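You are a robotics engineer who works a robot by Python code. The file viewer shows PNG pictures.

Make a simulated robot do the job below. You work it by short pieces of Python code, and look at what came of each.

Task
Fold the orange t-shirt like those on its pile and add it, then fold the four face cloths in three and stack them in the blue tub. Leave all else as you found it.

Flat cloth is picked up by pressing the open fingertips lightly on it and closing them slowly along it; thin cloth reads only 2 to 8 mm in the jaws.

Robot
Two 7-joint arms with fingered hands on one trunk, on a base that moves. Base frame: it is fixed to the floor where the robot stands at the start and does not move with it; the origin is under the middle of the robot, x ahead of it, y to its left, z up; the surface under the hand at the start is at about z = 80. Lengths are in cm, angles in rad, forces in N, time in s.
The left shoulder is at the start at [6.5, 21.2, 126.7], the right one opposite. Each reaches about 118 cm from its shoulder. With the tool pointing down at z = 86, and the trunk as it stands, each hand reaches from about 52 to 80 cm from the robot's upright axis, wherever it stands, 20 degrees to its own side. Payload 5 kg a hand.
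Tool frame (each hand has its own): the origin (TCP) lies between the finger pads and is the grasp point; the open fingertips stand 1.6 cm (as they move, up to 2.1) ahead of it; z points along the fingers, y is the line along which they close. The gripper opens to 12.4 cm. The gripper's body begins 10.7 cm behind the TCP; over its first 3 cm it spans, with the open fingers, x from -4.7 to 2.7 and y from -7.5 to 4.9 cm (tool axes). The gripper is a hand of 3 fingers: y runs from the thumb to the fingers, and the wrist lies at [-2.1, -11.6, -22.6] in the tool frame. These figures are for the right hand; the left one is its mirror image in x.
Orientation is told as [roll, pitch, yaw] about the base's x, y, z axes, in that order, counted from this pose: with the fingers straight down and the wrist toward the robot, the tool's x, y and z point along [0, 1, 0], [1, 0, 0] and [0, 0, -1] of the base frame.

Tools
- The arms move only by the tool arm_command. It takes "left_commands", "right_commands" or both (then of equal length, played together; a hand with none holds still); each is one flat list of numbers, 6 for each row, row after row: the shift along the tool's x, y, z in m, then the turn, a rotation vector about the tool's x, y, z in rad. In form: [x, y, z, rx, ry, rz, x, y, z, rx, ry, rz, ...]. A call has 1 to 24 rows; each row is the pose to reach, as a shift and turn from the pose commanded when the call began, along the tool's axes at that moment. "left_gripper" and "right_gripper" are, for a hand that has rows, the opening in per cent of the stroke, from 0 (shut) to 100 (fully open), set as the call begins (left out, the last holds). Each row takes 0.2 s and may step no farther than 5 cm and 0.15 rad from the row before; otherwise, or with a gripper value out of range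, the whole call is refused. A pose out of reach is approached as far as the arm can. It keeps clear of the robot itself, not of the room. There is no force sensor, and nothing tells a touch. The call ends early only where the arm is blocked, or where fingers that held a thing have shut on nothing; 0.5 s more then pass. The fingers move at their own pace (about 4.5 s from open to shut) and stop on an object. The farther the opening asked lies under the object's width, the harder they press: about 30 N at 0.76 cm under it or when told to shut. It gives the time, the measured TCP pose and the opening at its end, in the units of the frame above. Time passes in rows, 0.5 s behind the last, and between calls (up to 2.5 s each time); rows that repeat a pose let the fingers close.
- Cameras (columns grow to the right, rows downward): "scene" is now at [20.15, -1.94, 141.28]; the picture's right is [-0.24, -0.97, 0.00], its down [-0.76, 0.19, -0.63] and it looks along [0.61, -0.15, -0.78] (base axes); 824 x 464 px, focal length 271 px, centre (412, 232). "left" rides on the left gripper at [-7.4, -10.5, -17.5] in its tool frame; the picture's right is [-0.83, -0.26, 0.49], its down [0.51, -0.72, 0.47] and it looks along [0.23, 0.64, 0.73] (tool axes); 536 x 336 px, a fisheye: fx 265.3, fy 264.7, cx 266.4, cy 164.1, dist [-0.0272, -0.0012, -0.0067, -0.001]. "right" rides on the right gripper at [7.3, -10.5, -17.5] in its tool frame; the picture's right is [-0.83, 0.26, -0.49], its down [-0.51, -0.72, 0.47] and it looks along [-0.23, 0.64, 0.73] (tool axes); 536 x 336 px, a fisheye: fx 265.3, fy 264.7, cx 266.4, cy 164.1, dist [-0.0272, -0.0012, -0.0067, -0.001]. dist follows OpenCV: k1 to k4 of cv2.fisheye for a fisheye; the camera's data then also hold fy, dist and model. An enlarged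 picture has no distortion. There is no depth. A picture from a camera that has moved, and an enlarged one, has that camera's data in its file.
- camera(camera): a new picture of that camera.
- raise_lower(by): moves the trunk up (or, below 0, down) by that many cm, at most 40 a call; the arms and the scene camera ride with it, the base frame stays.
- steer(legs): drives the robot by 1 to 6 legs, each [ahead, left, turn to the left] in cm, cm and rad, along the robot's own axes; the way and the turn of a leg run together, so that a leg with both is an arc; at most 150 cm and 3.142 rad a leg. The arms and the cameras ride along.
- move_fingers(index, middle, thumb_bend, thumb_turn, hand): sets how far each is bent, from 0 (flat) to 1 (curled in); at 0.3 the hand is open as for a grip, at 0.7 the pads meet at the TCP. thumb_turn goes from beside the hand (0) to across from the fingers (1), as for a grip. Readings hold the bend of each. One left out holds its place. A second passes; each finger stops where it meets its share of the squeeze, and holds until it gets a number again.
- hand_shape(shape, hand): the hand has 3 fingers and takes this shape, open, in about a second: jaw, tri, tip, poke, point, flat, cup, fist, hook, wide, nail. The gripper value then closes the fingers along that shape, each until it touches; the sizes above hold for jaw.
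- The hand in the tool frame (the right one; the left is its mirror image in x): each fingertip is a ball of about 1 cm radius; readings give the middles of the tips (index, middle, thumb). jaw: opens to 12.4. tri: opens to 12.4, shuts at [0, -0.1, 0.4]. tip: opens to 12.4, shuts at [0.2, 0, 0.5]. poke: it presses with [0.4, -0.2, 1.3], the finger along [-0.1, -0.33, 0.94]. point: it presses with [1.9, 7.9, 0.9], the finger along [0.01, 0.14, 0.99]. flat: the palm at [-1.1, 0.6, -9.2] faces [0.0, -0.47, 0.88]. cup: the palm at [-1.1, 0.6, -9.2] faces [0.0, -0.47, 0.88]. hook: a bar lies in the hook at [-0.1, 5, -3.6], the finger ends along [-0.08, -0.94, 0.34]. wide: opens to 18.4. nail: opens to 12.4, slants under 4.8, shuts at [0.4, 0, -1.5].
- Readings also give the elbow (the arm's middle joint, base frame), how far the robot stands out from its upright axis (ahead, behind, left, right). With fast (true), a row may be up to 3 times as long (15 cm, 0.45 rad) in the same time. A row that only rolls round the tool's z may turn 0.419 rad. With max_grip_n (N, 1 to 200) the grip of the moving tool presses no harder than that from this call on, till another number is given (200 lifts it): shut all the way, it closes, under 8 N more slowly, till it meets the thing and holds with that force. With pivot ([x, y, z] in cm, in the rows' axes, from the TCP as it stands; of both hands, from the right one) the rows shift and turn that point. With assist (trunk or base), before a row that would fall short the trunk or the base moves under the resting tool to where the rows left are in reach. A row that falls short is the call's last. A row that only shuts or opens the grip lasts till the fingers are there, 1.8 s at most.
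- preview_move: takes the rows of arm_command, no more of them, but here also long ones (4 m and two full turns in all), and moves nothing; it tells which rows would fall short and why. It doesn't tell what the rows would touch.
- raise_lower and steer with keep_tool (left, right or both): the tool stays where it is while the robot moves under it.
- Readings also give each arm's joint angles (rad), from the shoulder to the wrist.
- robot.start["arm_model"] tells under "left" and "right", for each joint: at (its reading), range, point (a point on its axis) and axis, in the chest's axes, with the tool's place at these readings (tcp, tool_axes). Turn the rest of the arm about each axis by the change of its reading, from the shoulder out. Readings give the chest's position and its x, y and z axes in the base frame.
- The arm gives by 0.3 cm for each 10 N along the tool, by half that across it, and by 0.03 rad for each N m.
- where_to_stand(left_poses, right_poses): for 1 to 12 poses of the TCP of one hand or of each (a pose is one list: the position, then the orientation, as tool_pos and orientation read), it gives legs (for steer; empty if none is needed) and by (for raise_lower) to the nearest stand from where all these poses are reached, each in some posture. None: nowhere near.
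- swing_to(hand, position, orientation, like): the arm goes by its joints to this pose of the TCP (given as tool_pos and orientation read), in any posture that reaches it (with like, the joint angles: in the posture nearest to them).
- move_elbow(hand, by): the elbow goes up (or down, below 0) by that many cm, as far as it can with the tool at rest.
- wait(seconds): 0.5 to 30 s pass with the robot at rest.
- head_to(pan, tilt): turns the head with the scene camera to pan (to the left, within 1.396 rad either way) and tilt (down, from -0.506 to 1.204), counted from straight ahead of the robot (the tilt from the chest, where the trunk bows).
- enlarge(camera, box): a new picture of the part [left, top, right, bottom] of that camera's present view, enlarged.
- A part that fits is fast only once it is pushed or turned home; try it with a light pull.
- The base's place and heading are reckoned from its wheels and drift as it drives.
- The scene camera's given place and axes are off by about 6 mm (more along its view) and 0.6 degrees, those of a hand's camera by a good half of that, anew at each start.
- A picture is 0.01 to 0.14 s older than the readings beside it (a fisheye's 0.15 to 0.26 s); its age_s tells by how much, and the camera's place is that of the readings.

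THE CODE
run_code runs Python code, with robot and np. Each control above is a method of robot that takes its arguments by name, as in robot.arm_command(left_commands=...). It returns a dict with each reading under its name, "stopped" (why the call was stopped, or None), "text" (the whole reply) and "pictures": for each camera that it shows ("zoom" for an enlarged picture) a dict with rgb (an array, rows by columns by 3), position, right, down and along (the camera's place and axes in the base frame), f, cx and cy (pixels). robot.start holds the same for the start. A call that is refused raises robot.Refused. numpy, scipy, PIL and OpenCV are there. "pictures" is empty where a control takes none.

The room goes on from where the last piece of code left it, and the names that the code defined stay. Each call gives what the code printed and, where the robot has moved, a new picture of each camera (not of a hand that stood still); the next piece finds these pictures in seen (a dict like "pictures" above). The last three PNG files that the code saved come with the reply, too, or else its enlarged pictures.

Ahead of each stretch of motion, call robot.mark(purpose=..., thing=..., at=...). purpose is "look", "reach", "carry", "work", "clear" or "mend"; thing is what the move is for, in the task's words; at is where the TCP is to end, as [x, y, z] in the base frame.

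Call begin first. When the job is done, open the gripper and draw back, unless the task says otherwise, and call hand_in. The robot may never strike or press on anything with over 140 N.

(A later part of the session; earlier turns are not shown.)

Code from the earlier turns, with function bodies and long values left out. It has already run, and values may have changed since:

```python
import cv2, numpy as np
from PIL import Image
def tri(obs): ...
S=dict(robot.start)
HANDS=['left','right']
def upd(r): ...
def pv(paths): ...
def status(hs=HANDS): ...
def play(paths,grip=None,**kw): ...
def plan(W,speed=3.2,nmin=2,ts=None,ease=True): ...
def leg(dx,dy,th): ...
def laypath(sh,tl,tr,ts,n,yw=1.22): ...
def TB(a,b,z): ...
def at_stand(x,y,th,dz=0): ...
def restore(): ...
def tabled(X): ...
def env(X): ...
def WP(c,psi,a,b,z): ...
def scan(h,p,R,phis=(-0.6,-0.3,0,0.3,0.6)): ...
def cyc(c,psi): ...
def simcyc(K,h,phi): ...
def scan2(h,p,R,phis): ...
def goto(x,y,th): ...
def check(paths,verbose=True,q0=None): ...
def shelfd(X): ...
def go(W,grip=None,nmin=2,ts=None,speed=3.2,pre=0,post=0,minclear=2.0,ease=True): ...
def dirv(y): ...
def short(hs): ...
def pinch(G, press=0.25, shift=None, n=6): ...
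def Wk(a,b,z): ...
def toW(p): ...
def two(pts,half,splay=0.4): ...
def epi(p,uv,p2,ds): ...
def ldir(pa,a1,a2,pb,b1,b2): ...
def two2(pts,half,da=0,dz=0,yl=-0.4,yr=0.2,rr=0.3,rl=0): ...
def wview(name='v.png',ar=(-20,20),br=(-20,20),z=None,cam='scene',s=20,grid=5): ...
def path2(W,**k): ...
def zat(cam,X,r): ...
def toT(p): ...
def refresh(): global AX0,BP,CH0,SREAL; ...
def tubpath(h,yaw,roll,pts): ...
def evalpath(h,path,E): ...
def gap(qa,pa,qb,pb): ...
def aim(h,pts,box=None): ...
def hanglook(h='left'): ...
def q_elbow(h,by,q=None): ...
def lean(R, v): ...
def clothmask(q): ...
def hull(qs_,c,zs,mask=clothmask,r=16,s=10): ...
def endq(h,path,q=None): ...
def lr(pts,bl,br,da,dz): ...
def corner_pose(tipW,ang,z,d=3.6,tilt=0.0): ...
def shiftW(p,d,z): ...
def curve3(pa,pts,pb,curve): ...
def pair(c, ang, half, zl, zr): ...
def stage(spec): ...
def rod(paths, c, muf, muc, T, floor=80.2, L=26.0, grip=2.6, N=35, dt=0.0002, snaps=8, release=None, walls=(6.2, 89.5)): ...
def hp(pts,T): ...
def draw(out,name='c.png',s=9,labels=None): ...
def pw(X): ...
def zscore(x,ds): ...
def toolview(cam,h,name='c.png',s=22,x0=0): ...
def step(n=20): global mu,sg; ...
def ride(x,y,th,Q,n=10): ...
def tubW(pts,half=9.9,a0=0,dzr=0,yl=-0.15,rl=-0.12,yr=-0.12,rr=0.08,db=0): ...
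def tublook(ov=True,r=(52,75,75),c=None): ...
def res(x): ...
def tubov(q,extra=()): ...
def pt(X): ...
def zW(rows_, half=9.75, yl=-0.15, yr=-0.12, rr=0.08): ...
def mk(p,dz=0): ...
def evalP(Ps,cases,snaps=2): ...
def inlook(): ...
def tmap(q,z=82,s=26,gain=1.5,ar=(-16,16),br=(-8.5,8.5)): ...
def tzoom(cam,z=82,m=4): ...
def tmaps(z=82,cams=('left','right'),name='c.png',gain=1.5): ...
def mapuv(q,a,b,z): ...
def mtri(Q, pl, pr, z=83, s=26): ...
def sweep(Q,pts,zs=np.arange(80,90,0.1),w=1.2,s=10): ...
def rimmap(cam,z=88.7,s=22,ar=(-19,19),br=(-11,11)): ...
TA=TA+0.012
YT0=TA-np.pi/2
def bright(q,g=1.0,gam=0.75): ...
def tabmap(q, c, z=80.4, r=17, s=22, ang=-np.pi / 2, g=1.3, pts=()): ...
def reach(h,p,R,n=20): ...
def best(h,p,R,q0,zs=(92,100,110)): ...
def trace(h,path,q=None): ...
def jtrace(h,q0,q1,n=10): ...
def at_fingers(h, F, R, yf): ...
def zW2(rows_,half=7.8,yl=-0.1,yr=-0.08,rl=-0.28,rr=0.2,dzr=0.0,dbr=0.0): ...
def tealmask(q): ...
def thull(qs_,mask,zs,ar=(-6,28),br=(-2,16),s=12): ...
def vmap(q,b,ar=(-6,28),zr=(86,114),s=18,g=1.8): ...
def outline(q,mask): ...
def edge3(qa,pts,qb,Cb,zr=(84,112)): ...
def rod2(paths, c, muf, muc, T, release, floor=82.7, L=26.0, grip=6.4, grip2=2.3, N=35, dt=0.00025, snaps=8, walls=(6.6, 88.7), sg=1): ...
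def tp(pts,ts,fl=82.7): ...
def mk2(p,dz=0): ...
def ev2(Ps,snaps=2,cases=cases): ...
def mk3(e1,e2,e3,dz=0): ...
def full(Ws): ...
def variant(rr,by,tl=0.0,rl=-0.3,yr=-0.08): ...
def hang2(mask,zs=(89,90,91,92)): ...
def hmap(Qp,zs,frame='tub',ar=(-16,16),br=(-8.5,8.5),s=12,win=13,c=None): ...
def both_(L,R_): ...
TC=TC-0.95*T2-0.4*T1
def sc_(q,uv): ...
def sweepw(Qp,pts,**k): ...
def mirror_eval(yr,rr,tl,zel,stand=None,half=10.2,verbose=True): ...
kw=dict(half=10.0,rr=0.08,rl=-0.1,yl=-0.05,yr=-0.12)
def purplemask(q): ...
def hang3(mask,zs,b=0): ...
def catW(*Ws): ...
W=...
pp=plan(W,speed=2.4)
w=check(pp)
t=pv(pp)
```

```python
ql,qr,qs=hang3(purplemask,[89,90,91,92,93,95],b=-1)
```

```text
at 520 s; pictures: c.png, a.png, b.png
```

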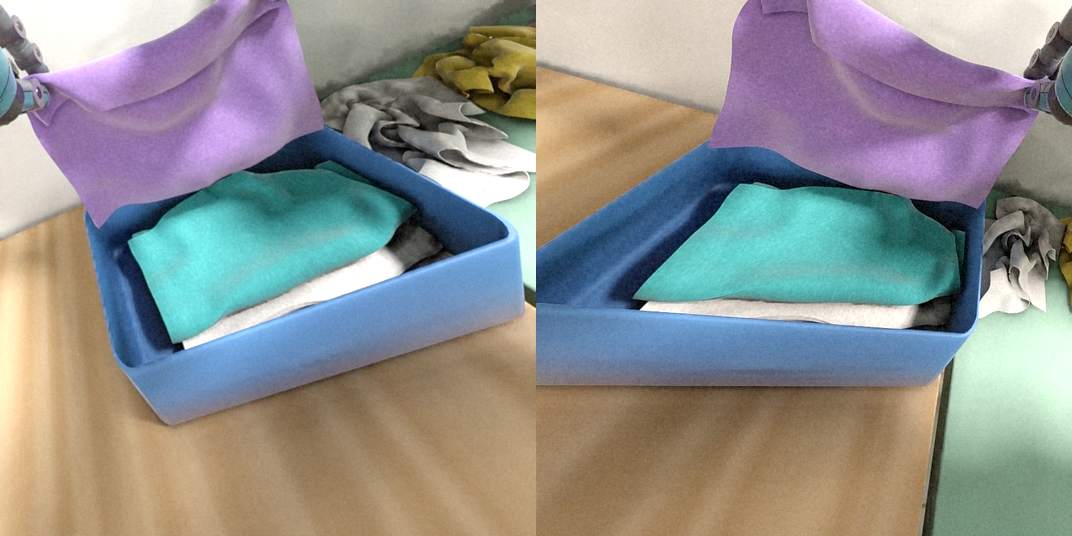

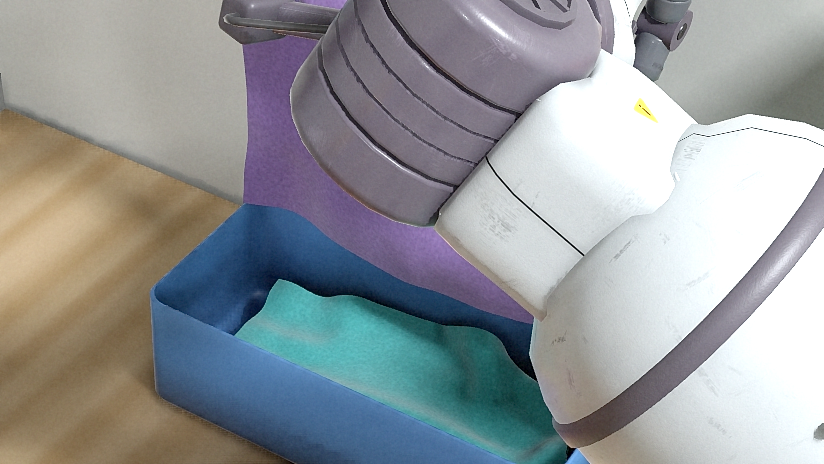

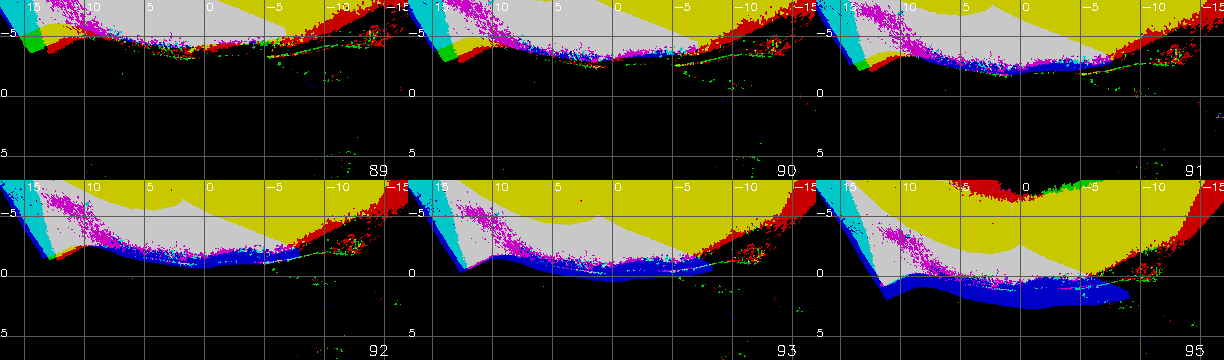

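```python
X,e=tri([(ql,(100,228)),(qr,(709-536,148)),(qs,(244,204))]); print(pt(X),e)
X,e=tri([(ql,(324,127)),(qr,(977-536,208))]); print(pt(X),e)
A=[zat('right',np.array(S['left_tool_pos'])-[0,0,3],40),zat('left',np.array(S['right_tool_pos'])-[0,0,3],40)]
Image.fromarray(np.hstack([cv2.resize(bright(q,2.0),(536,536)) for q in A])).save('c.png')
Image.fromarray(np.hstack([vmap(q,-1,ar=(-17,17),zr=(86,114)) for q in (ql,qr)])).save('a.png')
Image.fromarray(np.vstack([np.hstack([tmap(q,z,s=18,ar=(-17,17),br=(-9,9),gain=2.0) for q in (ql,qr)]) for z in (85,88.7)])).save('b.png')
```

```text
[11.9  0.1 93.6] [0.24, 0.21, 0.4]
[-11.3   0.2  94.9] [0.06, 0.06]
at 520 s; pictures: c.png, a.png, b.png
```

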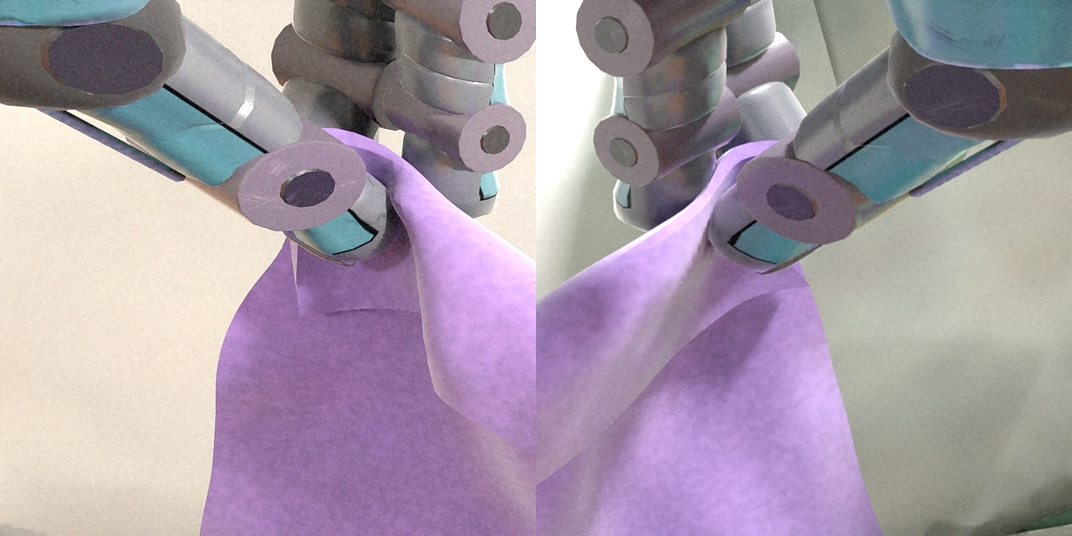

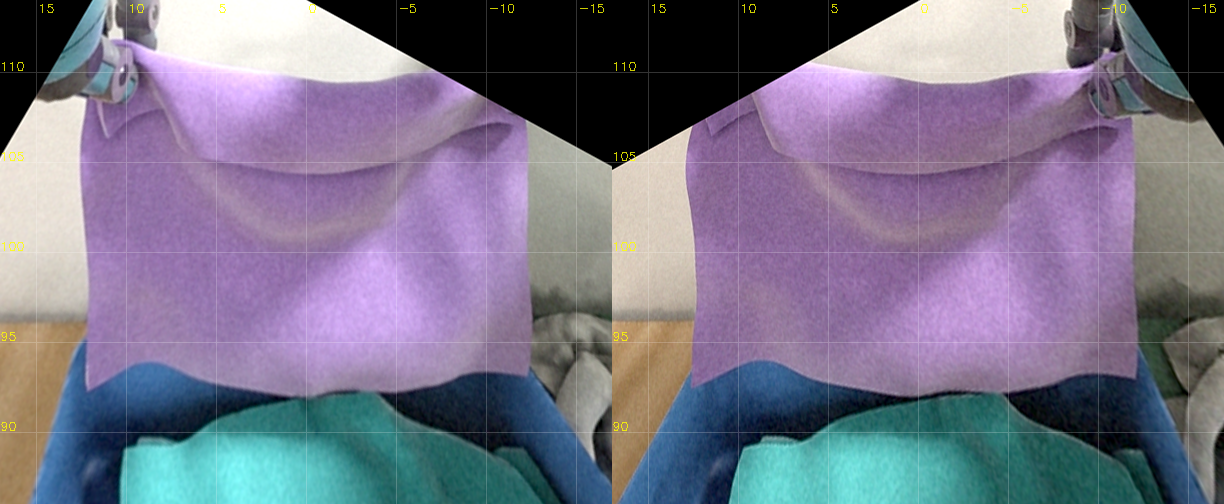

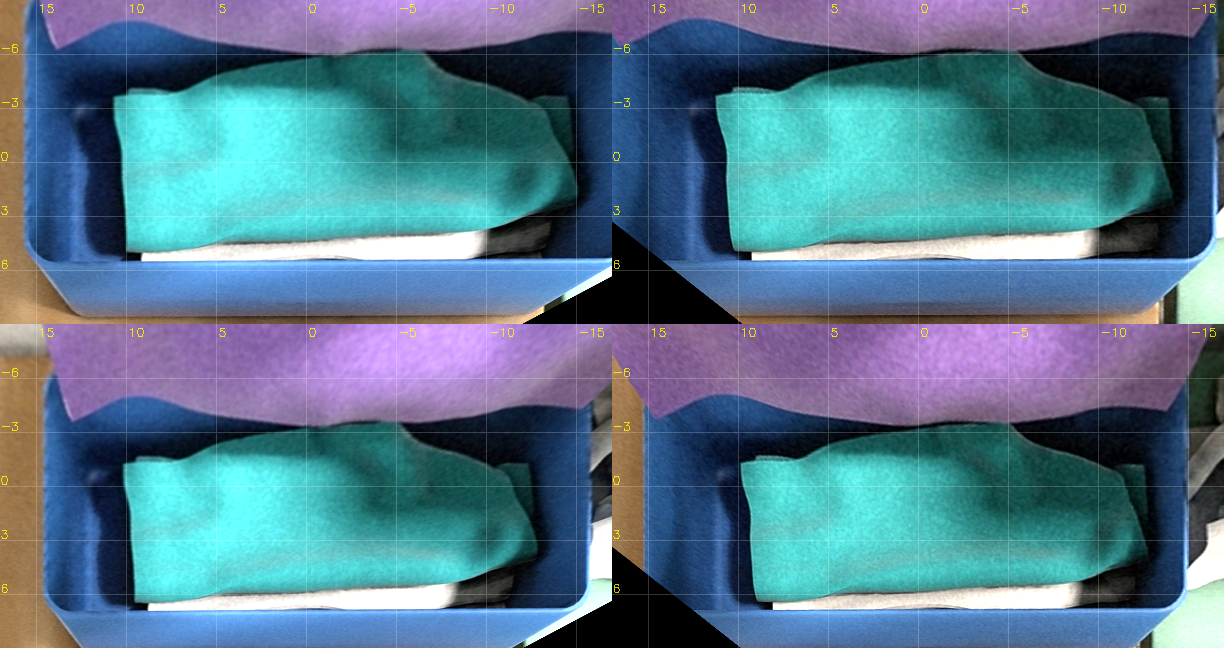

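```python
A0=-0.8; kw=dict(half=10.35,rr=0.08,rl=-0.08,yl=-0.05,yr=-0.12,dzr=-0.6)
robot.mark(purpose='work',thing='purple face cloth',at=list(TB(A0+10.35,1,89.3)))
r=robot.move_elbow(hand='right',by=-4.5); upd(r)
go(zW2([(A0,-1.6,109,0.52)],**kw),speed=1.0,nmin=5); short(HANDS)
```

```text
left err 0.001 shL 19.5 shR 27.9 tab 19.9 wall 12.4 q [ 1.24  0.17 -0.73  1.31  0.92 -0.8  -0.12] elbow [ 65.68  -3.65 108.39]
right err 0.001 shL 67.7 shR 4.1 tab 10.4 wall 12.2 q [ 0.85  0.47 -0.48  1.97 -0.41 -1.75  1.06] elbow [  0.39 -28.23  98.87]
arm gap 1.3
left [ 54.43 -65.37 108.99] lag -0.01 open 0.0 tips y [0.79, 0.21, -1.3] z [108.92 108.59 108.03] elbow [65.71, -3.69, 108.39]
right [ 33.94 -62.11 108.38] lag -0.02 open 0.0 tips y [0.36, 0.27, -1.5] z [108.19 108.01 107.27] elbow [0.39, -28.1, 98.68]
at 523 s; pictures: scene, right, left
```

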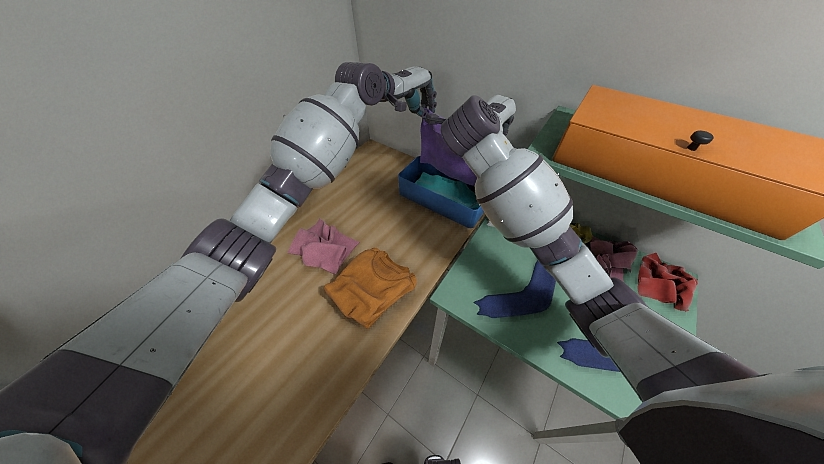

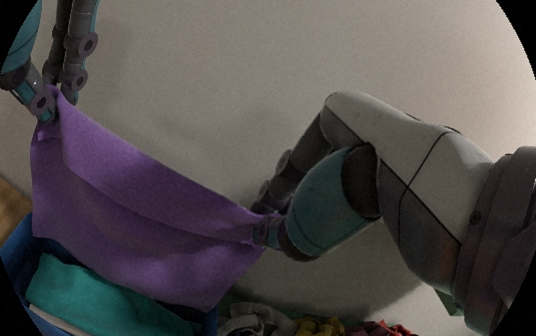

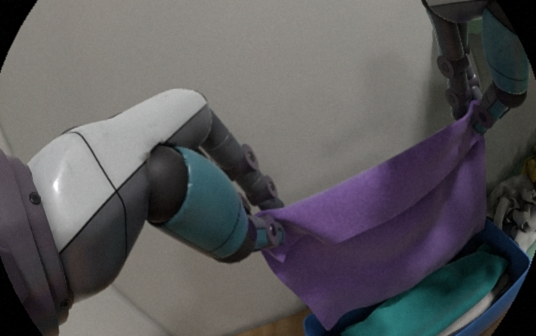

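```python
ql,qr,qs=hang3(purplemask,[87.5,88.5,89.5,90.5,91.5,92.5],b=-2)
```

```text
at 524 s; pictures: c.png, a.png, b.png
```

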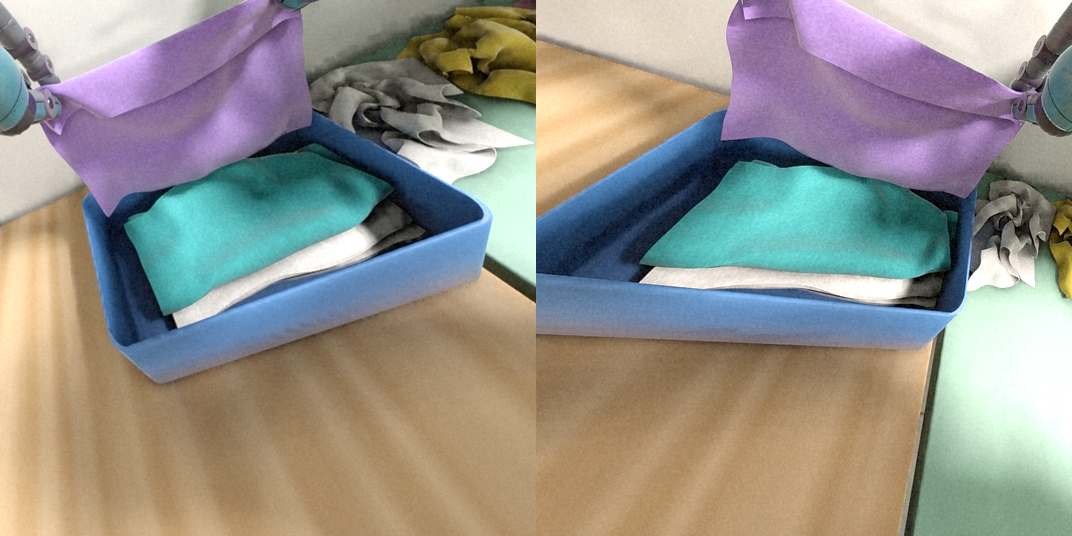

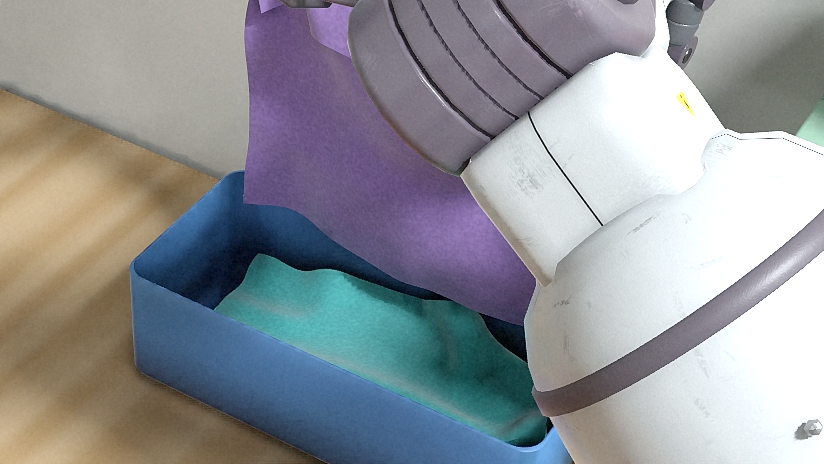

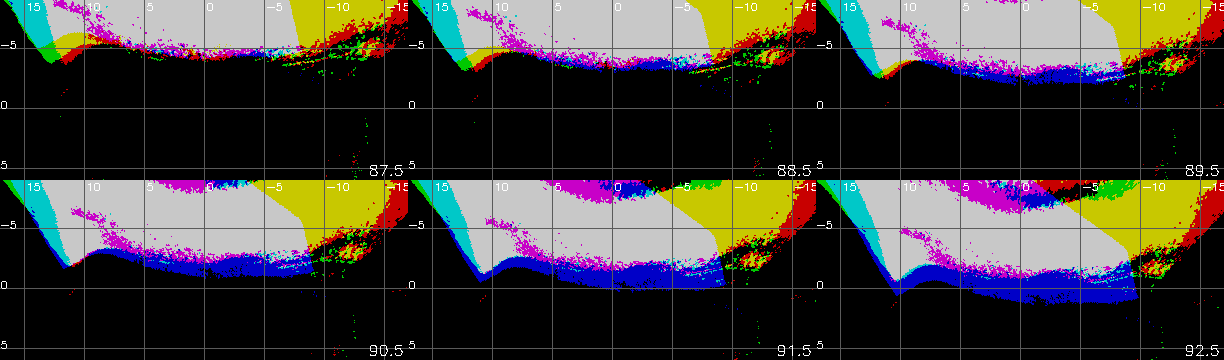

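```python
W=zW2([(A0,-1.9,108.0,0.52),(A0,-0.6,106.0,0.5),(A0,3.0,102.4,0.45),(A0,3.8,98.2,0.38)],**{**kw,'dzr':-0.4})
go(W,speed=1.3,ts=[1,2.6,5.6,7.8]); short(HANDS)
ql=zat('left',TB(0,2,90),112); qr=zat('right',TB(0,2,90),112); Image.fromarray(np.hstack([bright(ql,1.8),bright(qr,1.8)])).save('c.png')
qs=zat('scene',TB(4,0,90),40); Image.fromarray(bright(qs,1.4)).save('a.png')
```

```text
left err 0.001 shL 18.2 shR 27.7 tab 17.5 wall 12.1 q [ 1.13  0.23 -0.77  1.36  0.9  -0.85 -0.1 ] elbow [ 66.47   0.76 104.48]
right err 0.001 shL 67.3 shR 4.0 tab 6.1 wall 11.9 q [ 0.7   0.43 -0.48  1.97 -0.39 -1.74  1.15] elbow [ -0.61 -22.84  94.56]
arm gap 1.6
left [ 55.29 -60.05  98.2 ] lag 0.00 open 0.0 tips y [0.76, 0.21, -1.3] z [98.02 97.74 97.41] elbow [66.32, 0.79, 104.41]
right [ 34.84 -56.8   97.82] lag 0.02 open 0.0 tips y [0.36, 0.27, -1.5] z [97.56 97.39 96.87] elbow [-0.59, -22.8, 94.61]
at 527 s; pictures: scene, right, left, c.png, a.png
```

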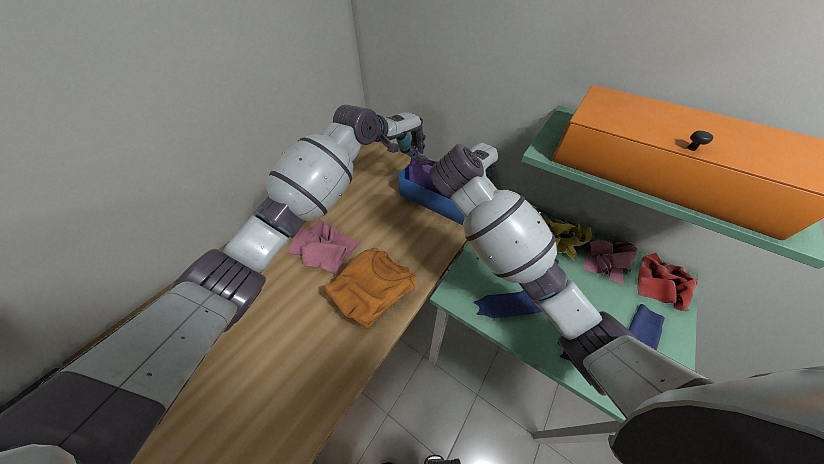

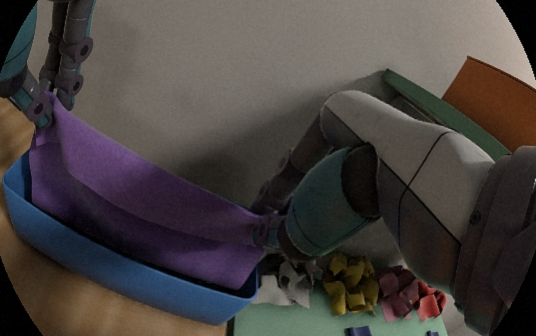

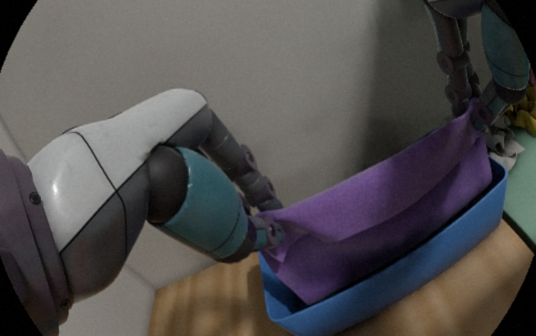

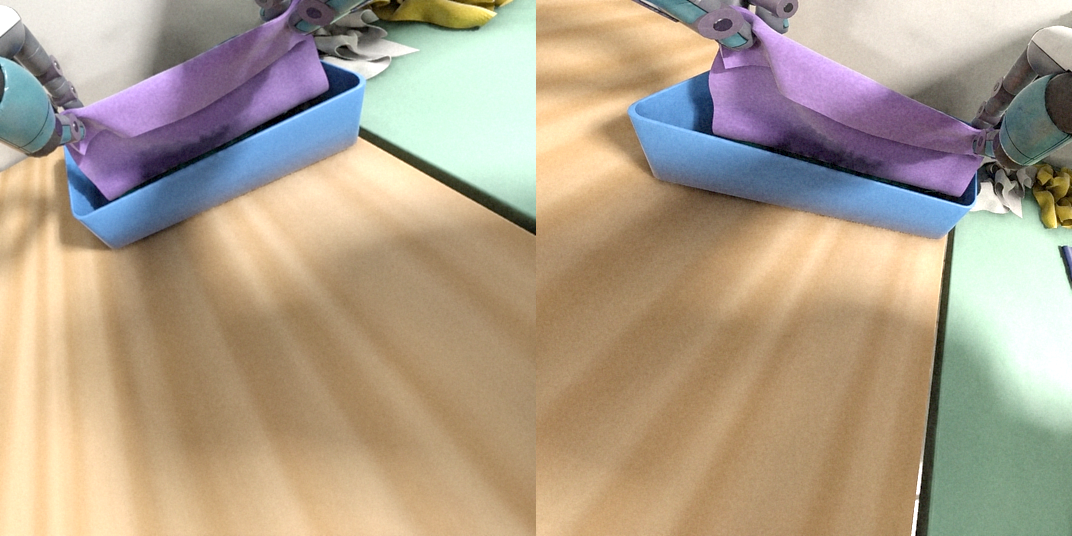

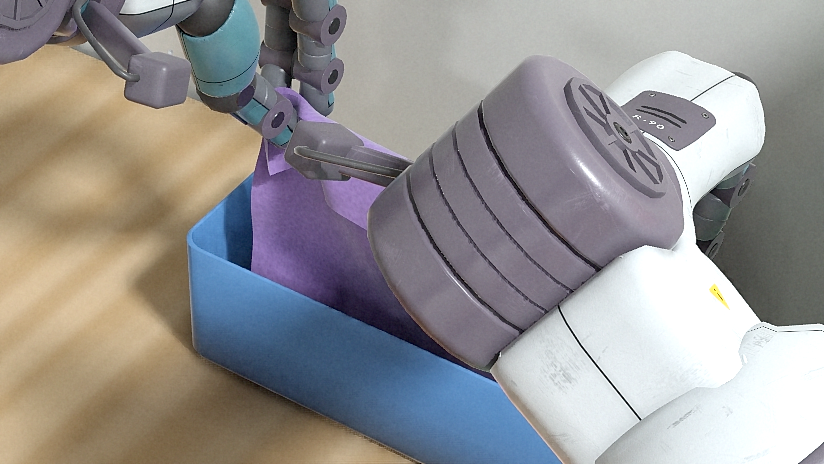

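```python
Image.fromarray(np.vstack([tmap(q,86.2,gain=2.0) for q in (ql,qr)])).save('a.png')
FL=85.4
W=zW2([(A0,0.9,95.7,0.38),(A0,-2.6,FL+7.3,0.4),(A0,1.2,FL+5.3,0.22)],**{**kw,'dzr':-0.2})
go(W,speed=1.2); short(HANDS)
ql=zat('left',TB(0,0,88),112); qr=zat('right',TB(0,0,88),112); Image.fromarray(np.hstack([bright(ql,1.8),bright(qr,1.8)])).save('c.png')
Image.fromarray(np.vstack([tmap(q,87,gain=2.0) for q in (ql,qr)])).save('b.png')
```

```text
left err 0.001 shL 18.9 shR 28.1 tab 17.4 wall 11.3 q [ 1.19  0.14 -0.83  1.11  0.91 -0.87 -0.17] elbow [ 63.44  -3.49 106.04]
right err 0.001 shL 68.0 shR 4.9 tab 5.5 wall 11.1 q [ 0.68  0.41 -0.41  1.83 -0.25 -1.65  1.17] elbow [ -0.75 -22.01  94.02]
arm gap 1.7
left [ 54.94 -62.66  90.72] lag 0.02 open 0.0 tips y [0.77, 0.21, -1.35] z [90.33 90.21 90.04] elbow [63.3, -3.5, 105.99]
right [ 34.41 -59.32  90.53] lag 0.03 open 0.0 tips y [0.36, 0.27, -1.5] z [90.2  90.02 89.79] elbow [-0.91, -22.08, 94.18]
at 530 s; pictures: scene, right, left, a.png, c.png, b.png
```

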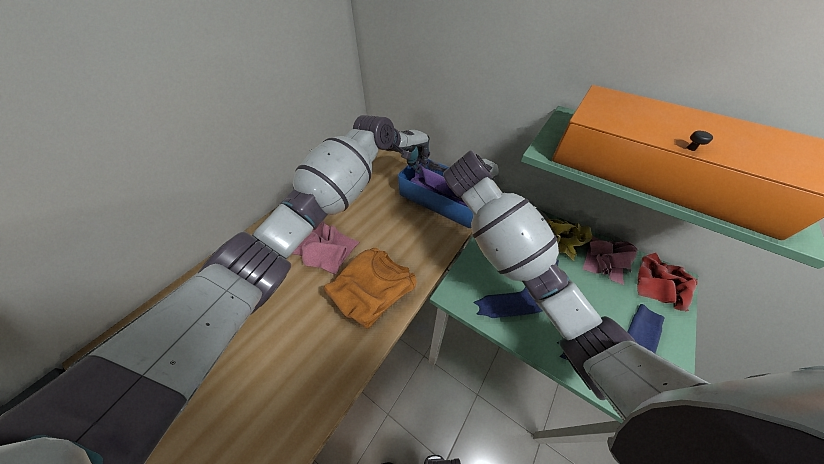

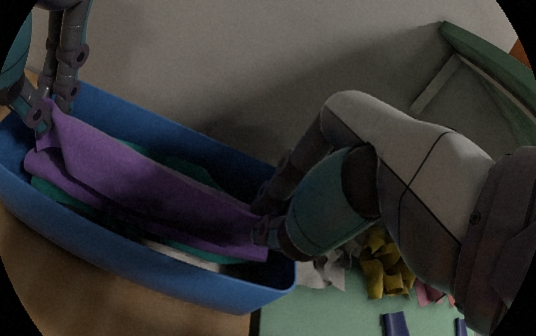

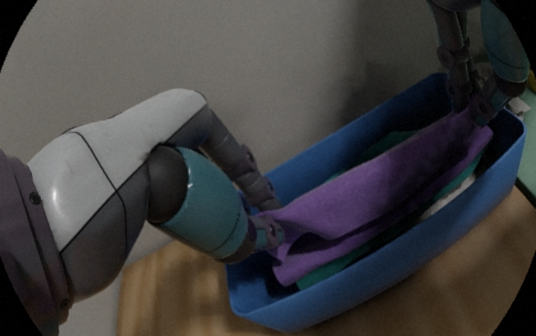

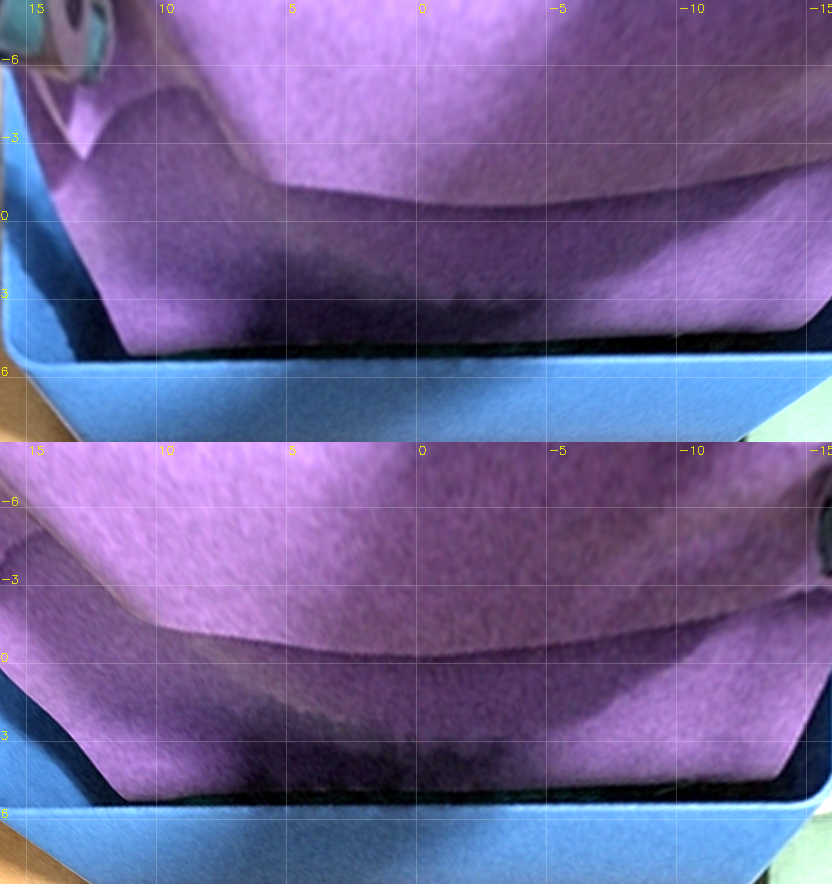

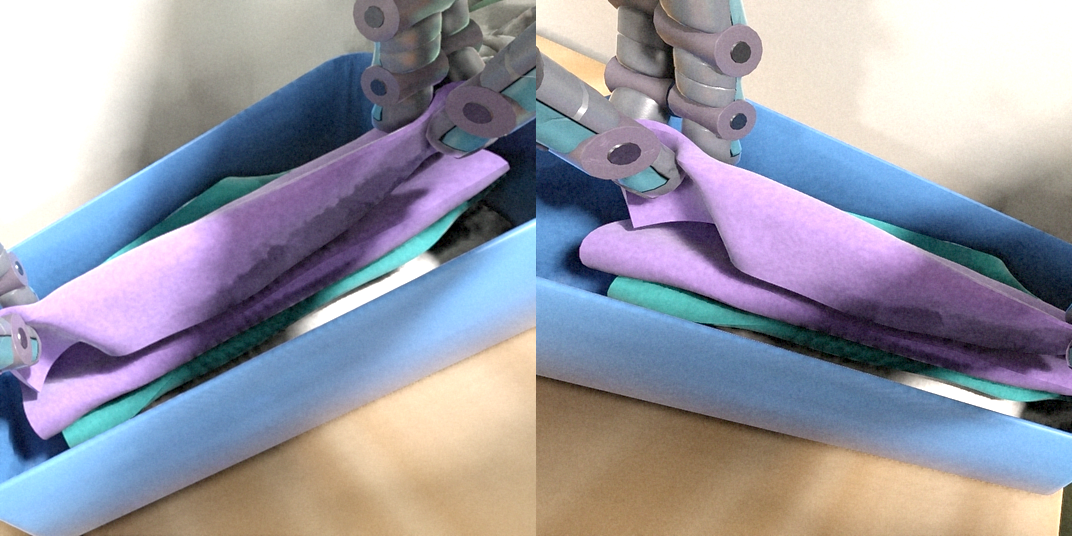

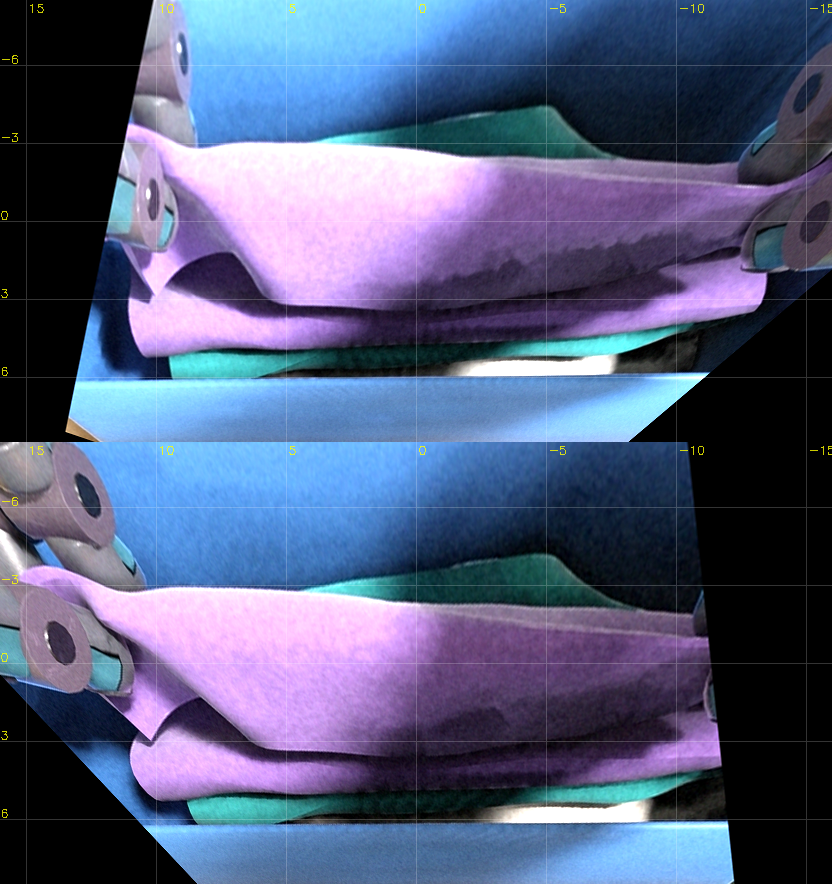

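```python
import inspect
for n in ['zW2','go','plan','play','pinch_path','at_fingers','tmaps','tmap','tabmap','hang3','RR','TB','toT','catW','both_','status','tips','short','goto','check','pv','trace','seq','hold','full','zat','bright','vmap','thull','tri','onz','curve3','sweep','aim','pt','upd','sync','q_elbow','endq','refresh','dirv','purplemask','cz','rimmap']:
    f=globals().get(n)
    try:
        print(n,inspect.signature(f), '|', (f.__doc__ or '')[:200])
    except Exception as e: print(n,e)
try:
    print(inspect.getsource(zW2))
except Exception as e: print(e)
print(kw,A0,FL,TC,TA,YT0)
status()
```

```text
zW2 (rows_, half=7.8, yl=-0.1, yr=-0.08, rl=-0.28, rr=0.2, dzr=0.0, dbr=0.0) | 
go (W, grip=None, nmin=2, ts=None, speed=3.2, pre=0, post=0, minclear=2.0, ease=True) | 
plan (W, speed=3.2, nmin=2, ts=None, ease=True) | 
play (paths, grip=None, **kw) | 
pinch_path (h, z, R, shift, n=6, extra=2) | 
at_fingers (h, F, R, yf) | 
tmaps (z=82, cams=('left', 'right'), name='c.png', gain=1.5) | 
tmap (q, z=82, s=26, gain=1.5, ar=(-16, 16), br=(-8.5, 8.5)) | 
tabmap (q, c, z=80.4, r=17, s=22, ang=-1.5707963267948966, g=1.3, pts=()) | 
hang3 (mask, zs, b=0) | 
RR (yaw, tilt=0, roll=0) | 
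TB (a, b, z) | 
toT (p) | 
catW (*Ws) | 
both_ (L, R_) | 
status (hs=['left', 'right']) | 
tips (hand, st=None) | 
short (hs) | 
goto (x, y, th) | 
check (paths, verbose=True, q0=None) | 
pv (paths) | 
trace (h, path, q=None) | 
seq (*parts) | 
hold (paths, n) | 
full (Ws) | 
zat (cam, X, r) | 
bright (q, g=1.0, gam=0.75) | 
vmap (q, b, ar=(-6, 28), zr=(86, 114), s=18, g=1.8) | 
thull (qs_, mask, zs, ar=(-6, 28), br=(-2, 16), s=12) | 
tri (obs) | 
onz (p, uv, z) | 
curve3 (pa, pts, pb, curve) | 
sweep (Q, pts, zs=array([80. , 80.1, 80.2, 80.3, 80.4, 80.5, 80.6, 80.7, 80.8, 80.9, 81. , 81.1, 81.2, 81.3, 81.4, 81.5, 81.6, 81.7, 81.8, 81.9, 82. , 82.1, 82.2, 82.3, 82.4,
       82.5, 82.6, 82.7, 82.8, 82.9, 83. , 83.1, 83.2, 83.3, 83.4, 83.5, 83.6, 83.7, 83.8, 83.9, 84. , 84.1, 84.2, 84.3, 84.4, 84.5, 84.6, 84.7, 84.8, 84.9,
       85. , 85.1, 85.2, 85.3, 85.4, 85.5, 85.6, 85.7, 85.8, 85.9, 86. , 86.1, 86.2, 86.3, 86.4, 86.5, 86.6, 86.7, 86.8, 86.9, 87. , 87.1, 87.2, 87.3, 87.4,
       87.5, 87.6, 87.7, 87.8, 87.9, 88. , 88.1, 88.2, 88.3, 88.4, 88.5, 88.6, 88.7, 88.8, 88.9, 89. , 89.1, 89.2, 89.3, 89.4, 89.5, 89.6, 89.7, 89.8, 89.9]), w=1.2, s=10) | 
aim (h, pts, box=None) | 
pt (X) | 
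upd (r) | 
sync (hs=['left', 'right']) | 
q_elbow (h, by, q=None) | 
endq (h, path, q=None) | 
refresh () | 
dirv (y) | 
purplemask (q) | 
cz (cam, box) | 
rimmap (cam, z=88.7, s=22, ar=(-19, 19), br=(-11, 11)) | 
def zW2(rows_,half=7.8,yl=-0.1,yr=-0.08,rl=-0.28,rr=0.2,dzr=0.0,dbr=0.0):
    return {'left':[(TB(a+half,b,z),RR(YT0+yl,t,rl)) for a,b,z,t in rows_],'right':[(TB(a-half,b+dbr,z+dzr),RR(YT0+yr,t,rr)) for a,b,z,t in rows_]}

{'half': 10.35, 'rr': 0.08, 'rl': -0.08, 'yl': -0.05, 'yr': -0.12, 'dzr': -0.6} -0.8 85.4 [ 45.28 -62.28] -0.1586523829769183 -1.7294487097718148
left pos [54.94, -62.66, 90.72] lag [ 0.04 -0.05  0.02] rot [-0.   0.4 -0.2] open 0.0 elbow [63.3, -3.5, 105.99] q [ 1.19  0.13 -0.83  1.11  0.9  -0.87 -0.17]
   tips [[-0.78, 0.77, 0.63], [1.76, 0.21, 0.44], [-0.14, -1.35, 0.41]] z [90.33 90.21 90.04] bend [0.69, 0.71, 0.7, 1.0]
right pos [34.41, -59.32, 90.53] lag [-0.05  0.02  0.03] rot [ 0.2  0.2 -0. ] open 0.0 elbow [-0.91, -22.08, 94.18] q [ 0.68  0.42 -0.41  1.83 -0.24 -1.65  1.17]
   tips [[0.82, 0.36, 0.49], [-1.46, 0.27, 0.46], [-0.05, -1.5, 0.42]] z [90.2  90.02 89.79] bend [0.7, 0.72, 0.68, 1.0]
at 530 s; pictures: none, as the robot has not moved
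```

```python
tmaps(87.5)
```

```text
at 530 s; pictures: c.png
```

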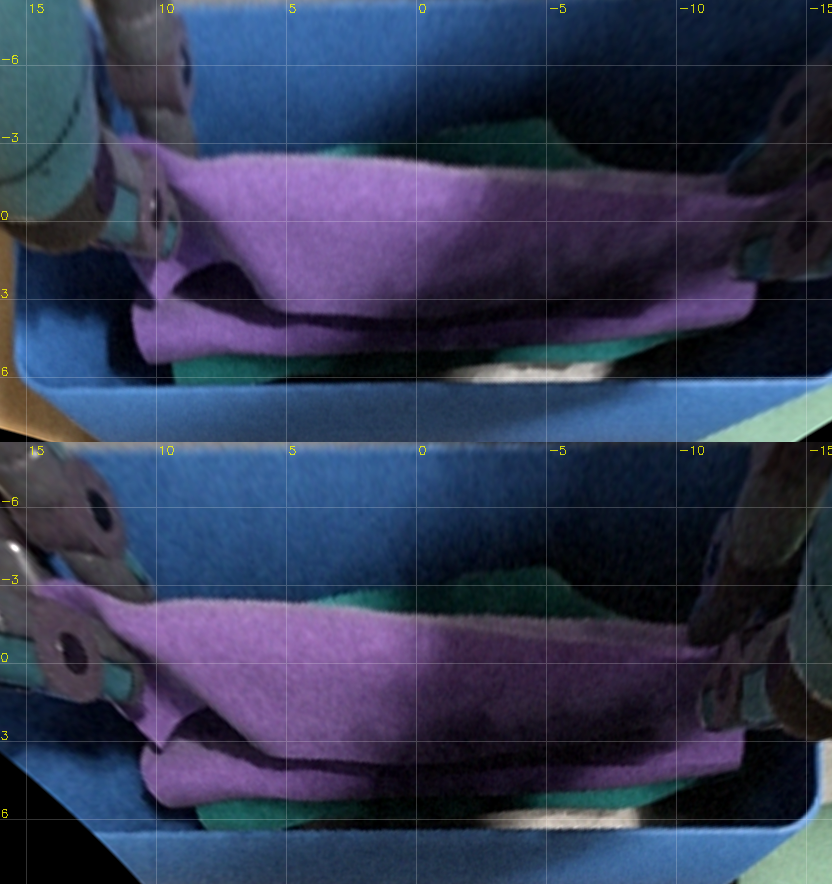

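```python
c=TB(A0,1,88)
ql=zat('left',c,120); qr=zat('right',c,120); qs=zat('scene',c,50)
Image.fromarray(np.hstack([bright(ql,1.8),bright(qr,1.8)])).save('c.png'); Image.fromarray(bright(qs,1.4)).save('a.png')
print(ql['position'],qr['position'],qs['position'], toT(ql['position']),toT(qr['position']),toT(qs['position']))
```

```text
[ 51.93 -48.29 105.52] [ 44.16 -47.05 105.5 ] [ 26.02   5.87 149.53] [ 4.35 14.87] [-3.51 14.87] [-29.79  64.25]
at 530 s; pictures: c.png, a.png
```

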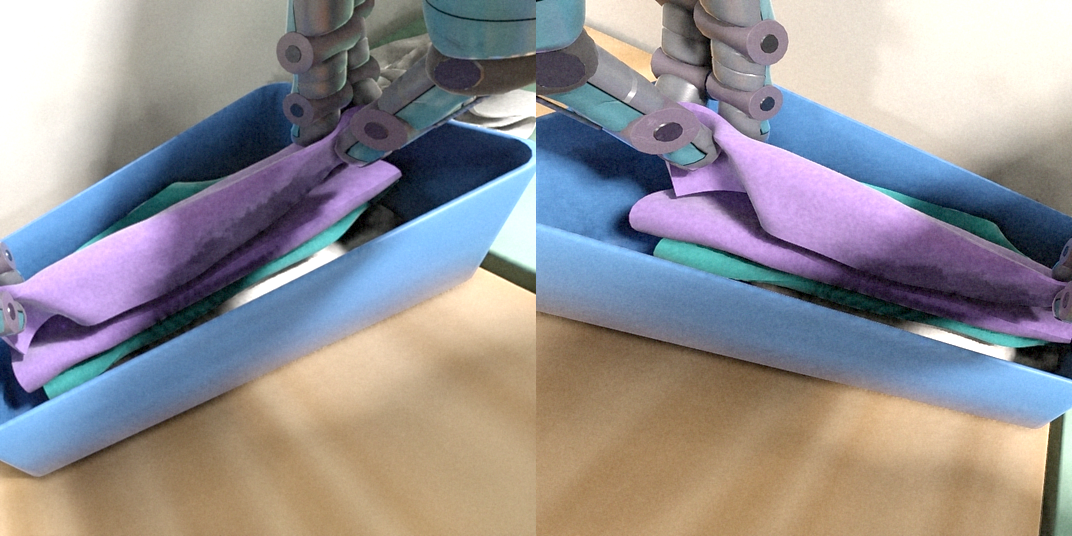

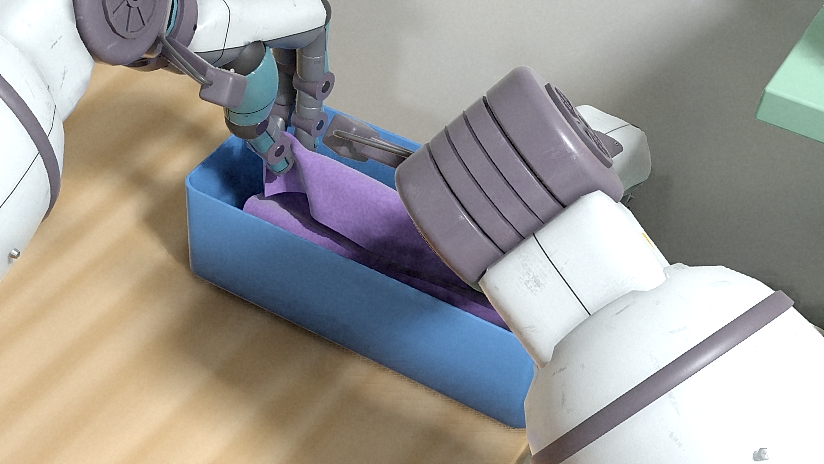

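```python
kw['dzr']=-0.2
W=zW2([(A0,2.1,90.6,.22),(A0,1.7,89.7,.17),(A0,0.7,89.1,.12)],**kw)
robot.mark(purpose='work',thing='purple face cloth',at=[float(v) for v in TB(A0,0.7,89.1)])
r=go(W,nmin=7)
status()
c=TB(A0,1,88)
ql=zat('left',c,120); qr=zat('right',c,120)
Image.fromarray(np.hstack([bright(ql,1.8),bright(qr,1.8)])).save('b.png')
Q=tmaps(87.3)
```

```text
left err 0.001 shL 21.9 shR 29.7 tab 18.5 wall 12.2 q [ 1.23  0.09 -0.85  1.    0.91 -0.94 -0.18] elbow [ 62.1  -5.8 107.7]
right err 0.001 shL 71.7 shR 4.1 tab 5.4 wall 12.2 q [ 0.69  0.41 -0.38  1.78 -0.16 -1.65  1.15] elbow [ -0.23 -22.35  94.23]
arm gap 1.9
left pos [54.8, -63.08, 89.14] lag [-0.02  0.02  0.04] rot [-0.4  0.  -0. ] open 0.0 elbow [62.1, -5.69, 107.59] q [ 1.23  0.09 -0.85  1.01  0.9  -0.94 -0.18]
   tips [[-0.78, 0.77, 0.63], [1.76, 0.21, 0.44], [-0.14, -1.35, 0.41]] z [88.67 88.59 88.58] bend [0.7, 0.71, 0.7, 1.0]
right pos [34.36, -59.82, 88.95] lag [-0.02  0.01  0.05] rot [ 0.   0.2 -0.1] open 0.0 elbow [-0.2, -22.21, 94.19] q [ 0.69  0.4  -0.37  1.78 -0.16 -1.65  1.14]
   tips [[0.82, 0.36, 0.49], [-1.46, 0.27, 0.46], [-0.05, -1.5, 0.42]] z [88.57 88.41 88.35] bend [0.7, 0.72, 0.68, 1.0]
at 532 s; pictures: scene, right, left, b.png, c.png
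```

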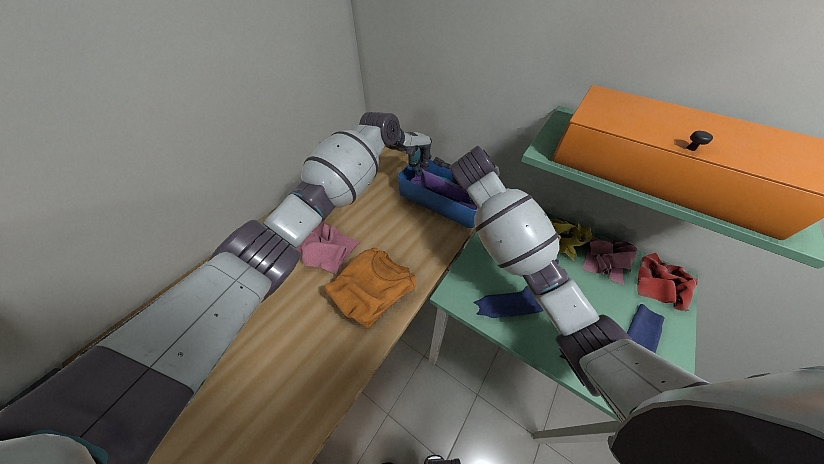

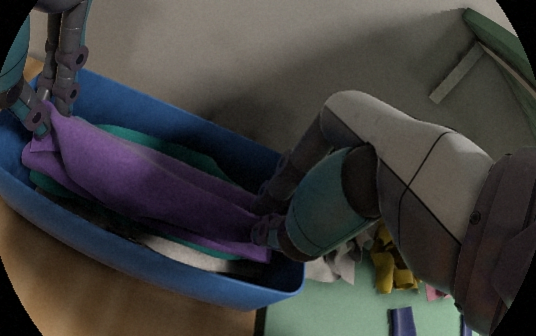

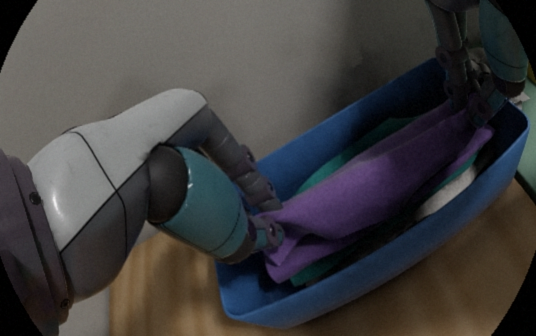

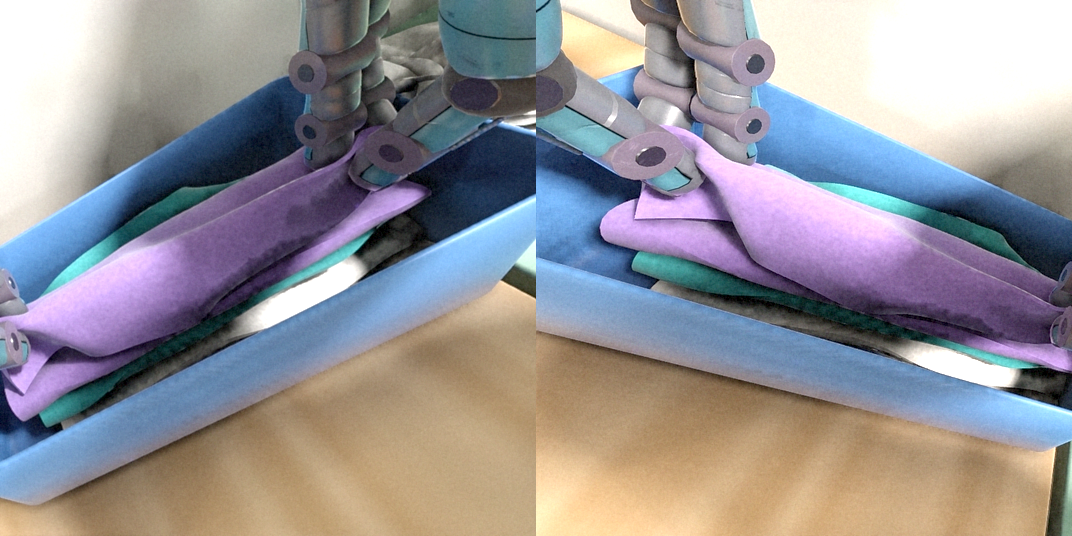

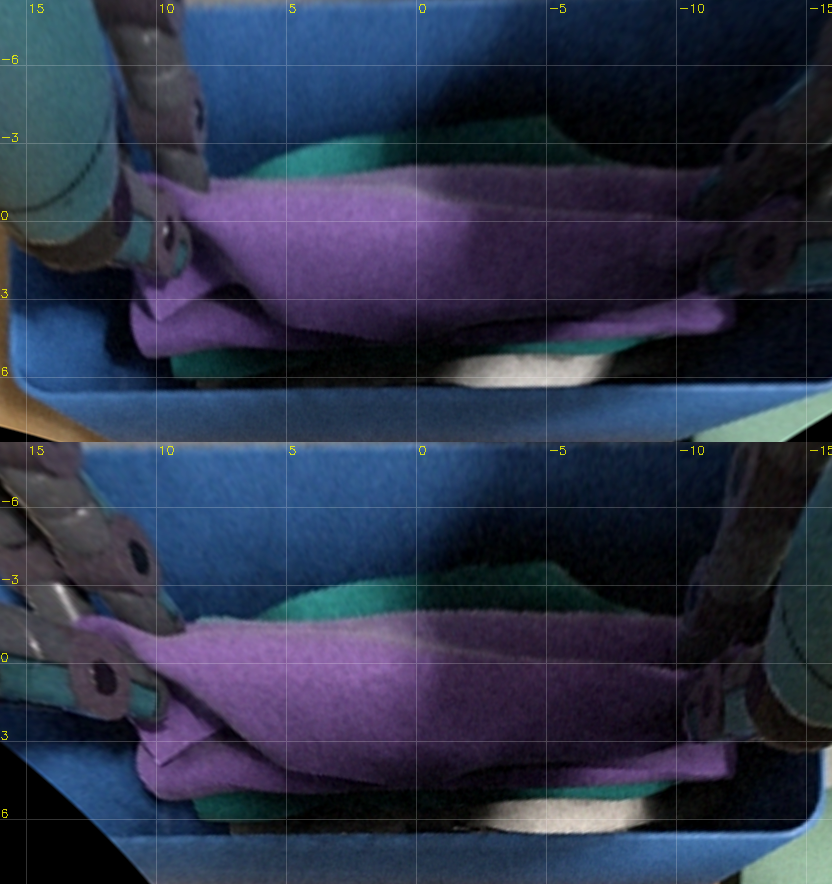

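```python
W=zW2([(A0,0.7,91.0,.12),(A0,1.2,96.0,.25)],**kw)
robot.mark(purpose='clear',thing='purple face cloth',at=[float(v) for v in TB(A0,1.2,96)])
r=go(W,grip={'left':24,'right':24},pre=4,nmin=6)
status()
c=TB(A0,1,87)
ql=zat('left',c,100); qr=zat('right',c,100)
Image.fromarray(np.hstack([bright(ql,1.8),bright(qr,1.8)])).save('b.png')
Q=tmaps(87.3)
```

```text
left err 0.001 shL 21.9 shR 28.3 tab 19.8 wall 12.2 q [ 1.21  0.15 -0.81  1.19  0.9  -0.92 -0.13] elbow [ 64.46  -3.47 107.04]
right err 0.001 shL 72.0 shR 3.3 tab 5.6 wall 12.2 q [ 0.73  0.43 -0.41  1.89 -0.25 -1.73  1.13] elbow [ -0.15 -23.82  95.28]
arm gap 1.9
left pos [54.93, -62.56, 95.99] lag [ 0.03  0.05 -0.01] rot [-0.3  0.4 -0.4] open 2.96 elbow [64.82, -3.3, 107.2] q [ 1.21  0.16 -0.82  1.2   0.9  -0.92 -0.11]
   tips [[-0.82, 2.38, 0.49], [1.45, 2.52, 0.51], [-0.02, -2.63, 0.37]] z [96.17 96.02 94.98] bend [0.6, 0.6, 0.6, 1.0]
right pos [34.38, -59.29, 95.82] lag [-0.08  0.05  0.02] rot [ 0.6  0.3 -0.2] open 2.96 elbow [-0.21, -23.91, 95.3] q [ 0.73  0.43 -0.41  1.89 -0.24 -1.73  1.13]
   tips [[0.81, 2.55, 0.45], [-1.46, 2.43, 0.45], [0.04, -2.56, 0.4]] z [96.07 95.86 94.82] bend [0.6, 0.61, 0.61, 1.0]
at 535 s; pictures: scene, right, left, b.png, c.png
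```

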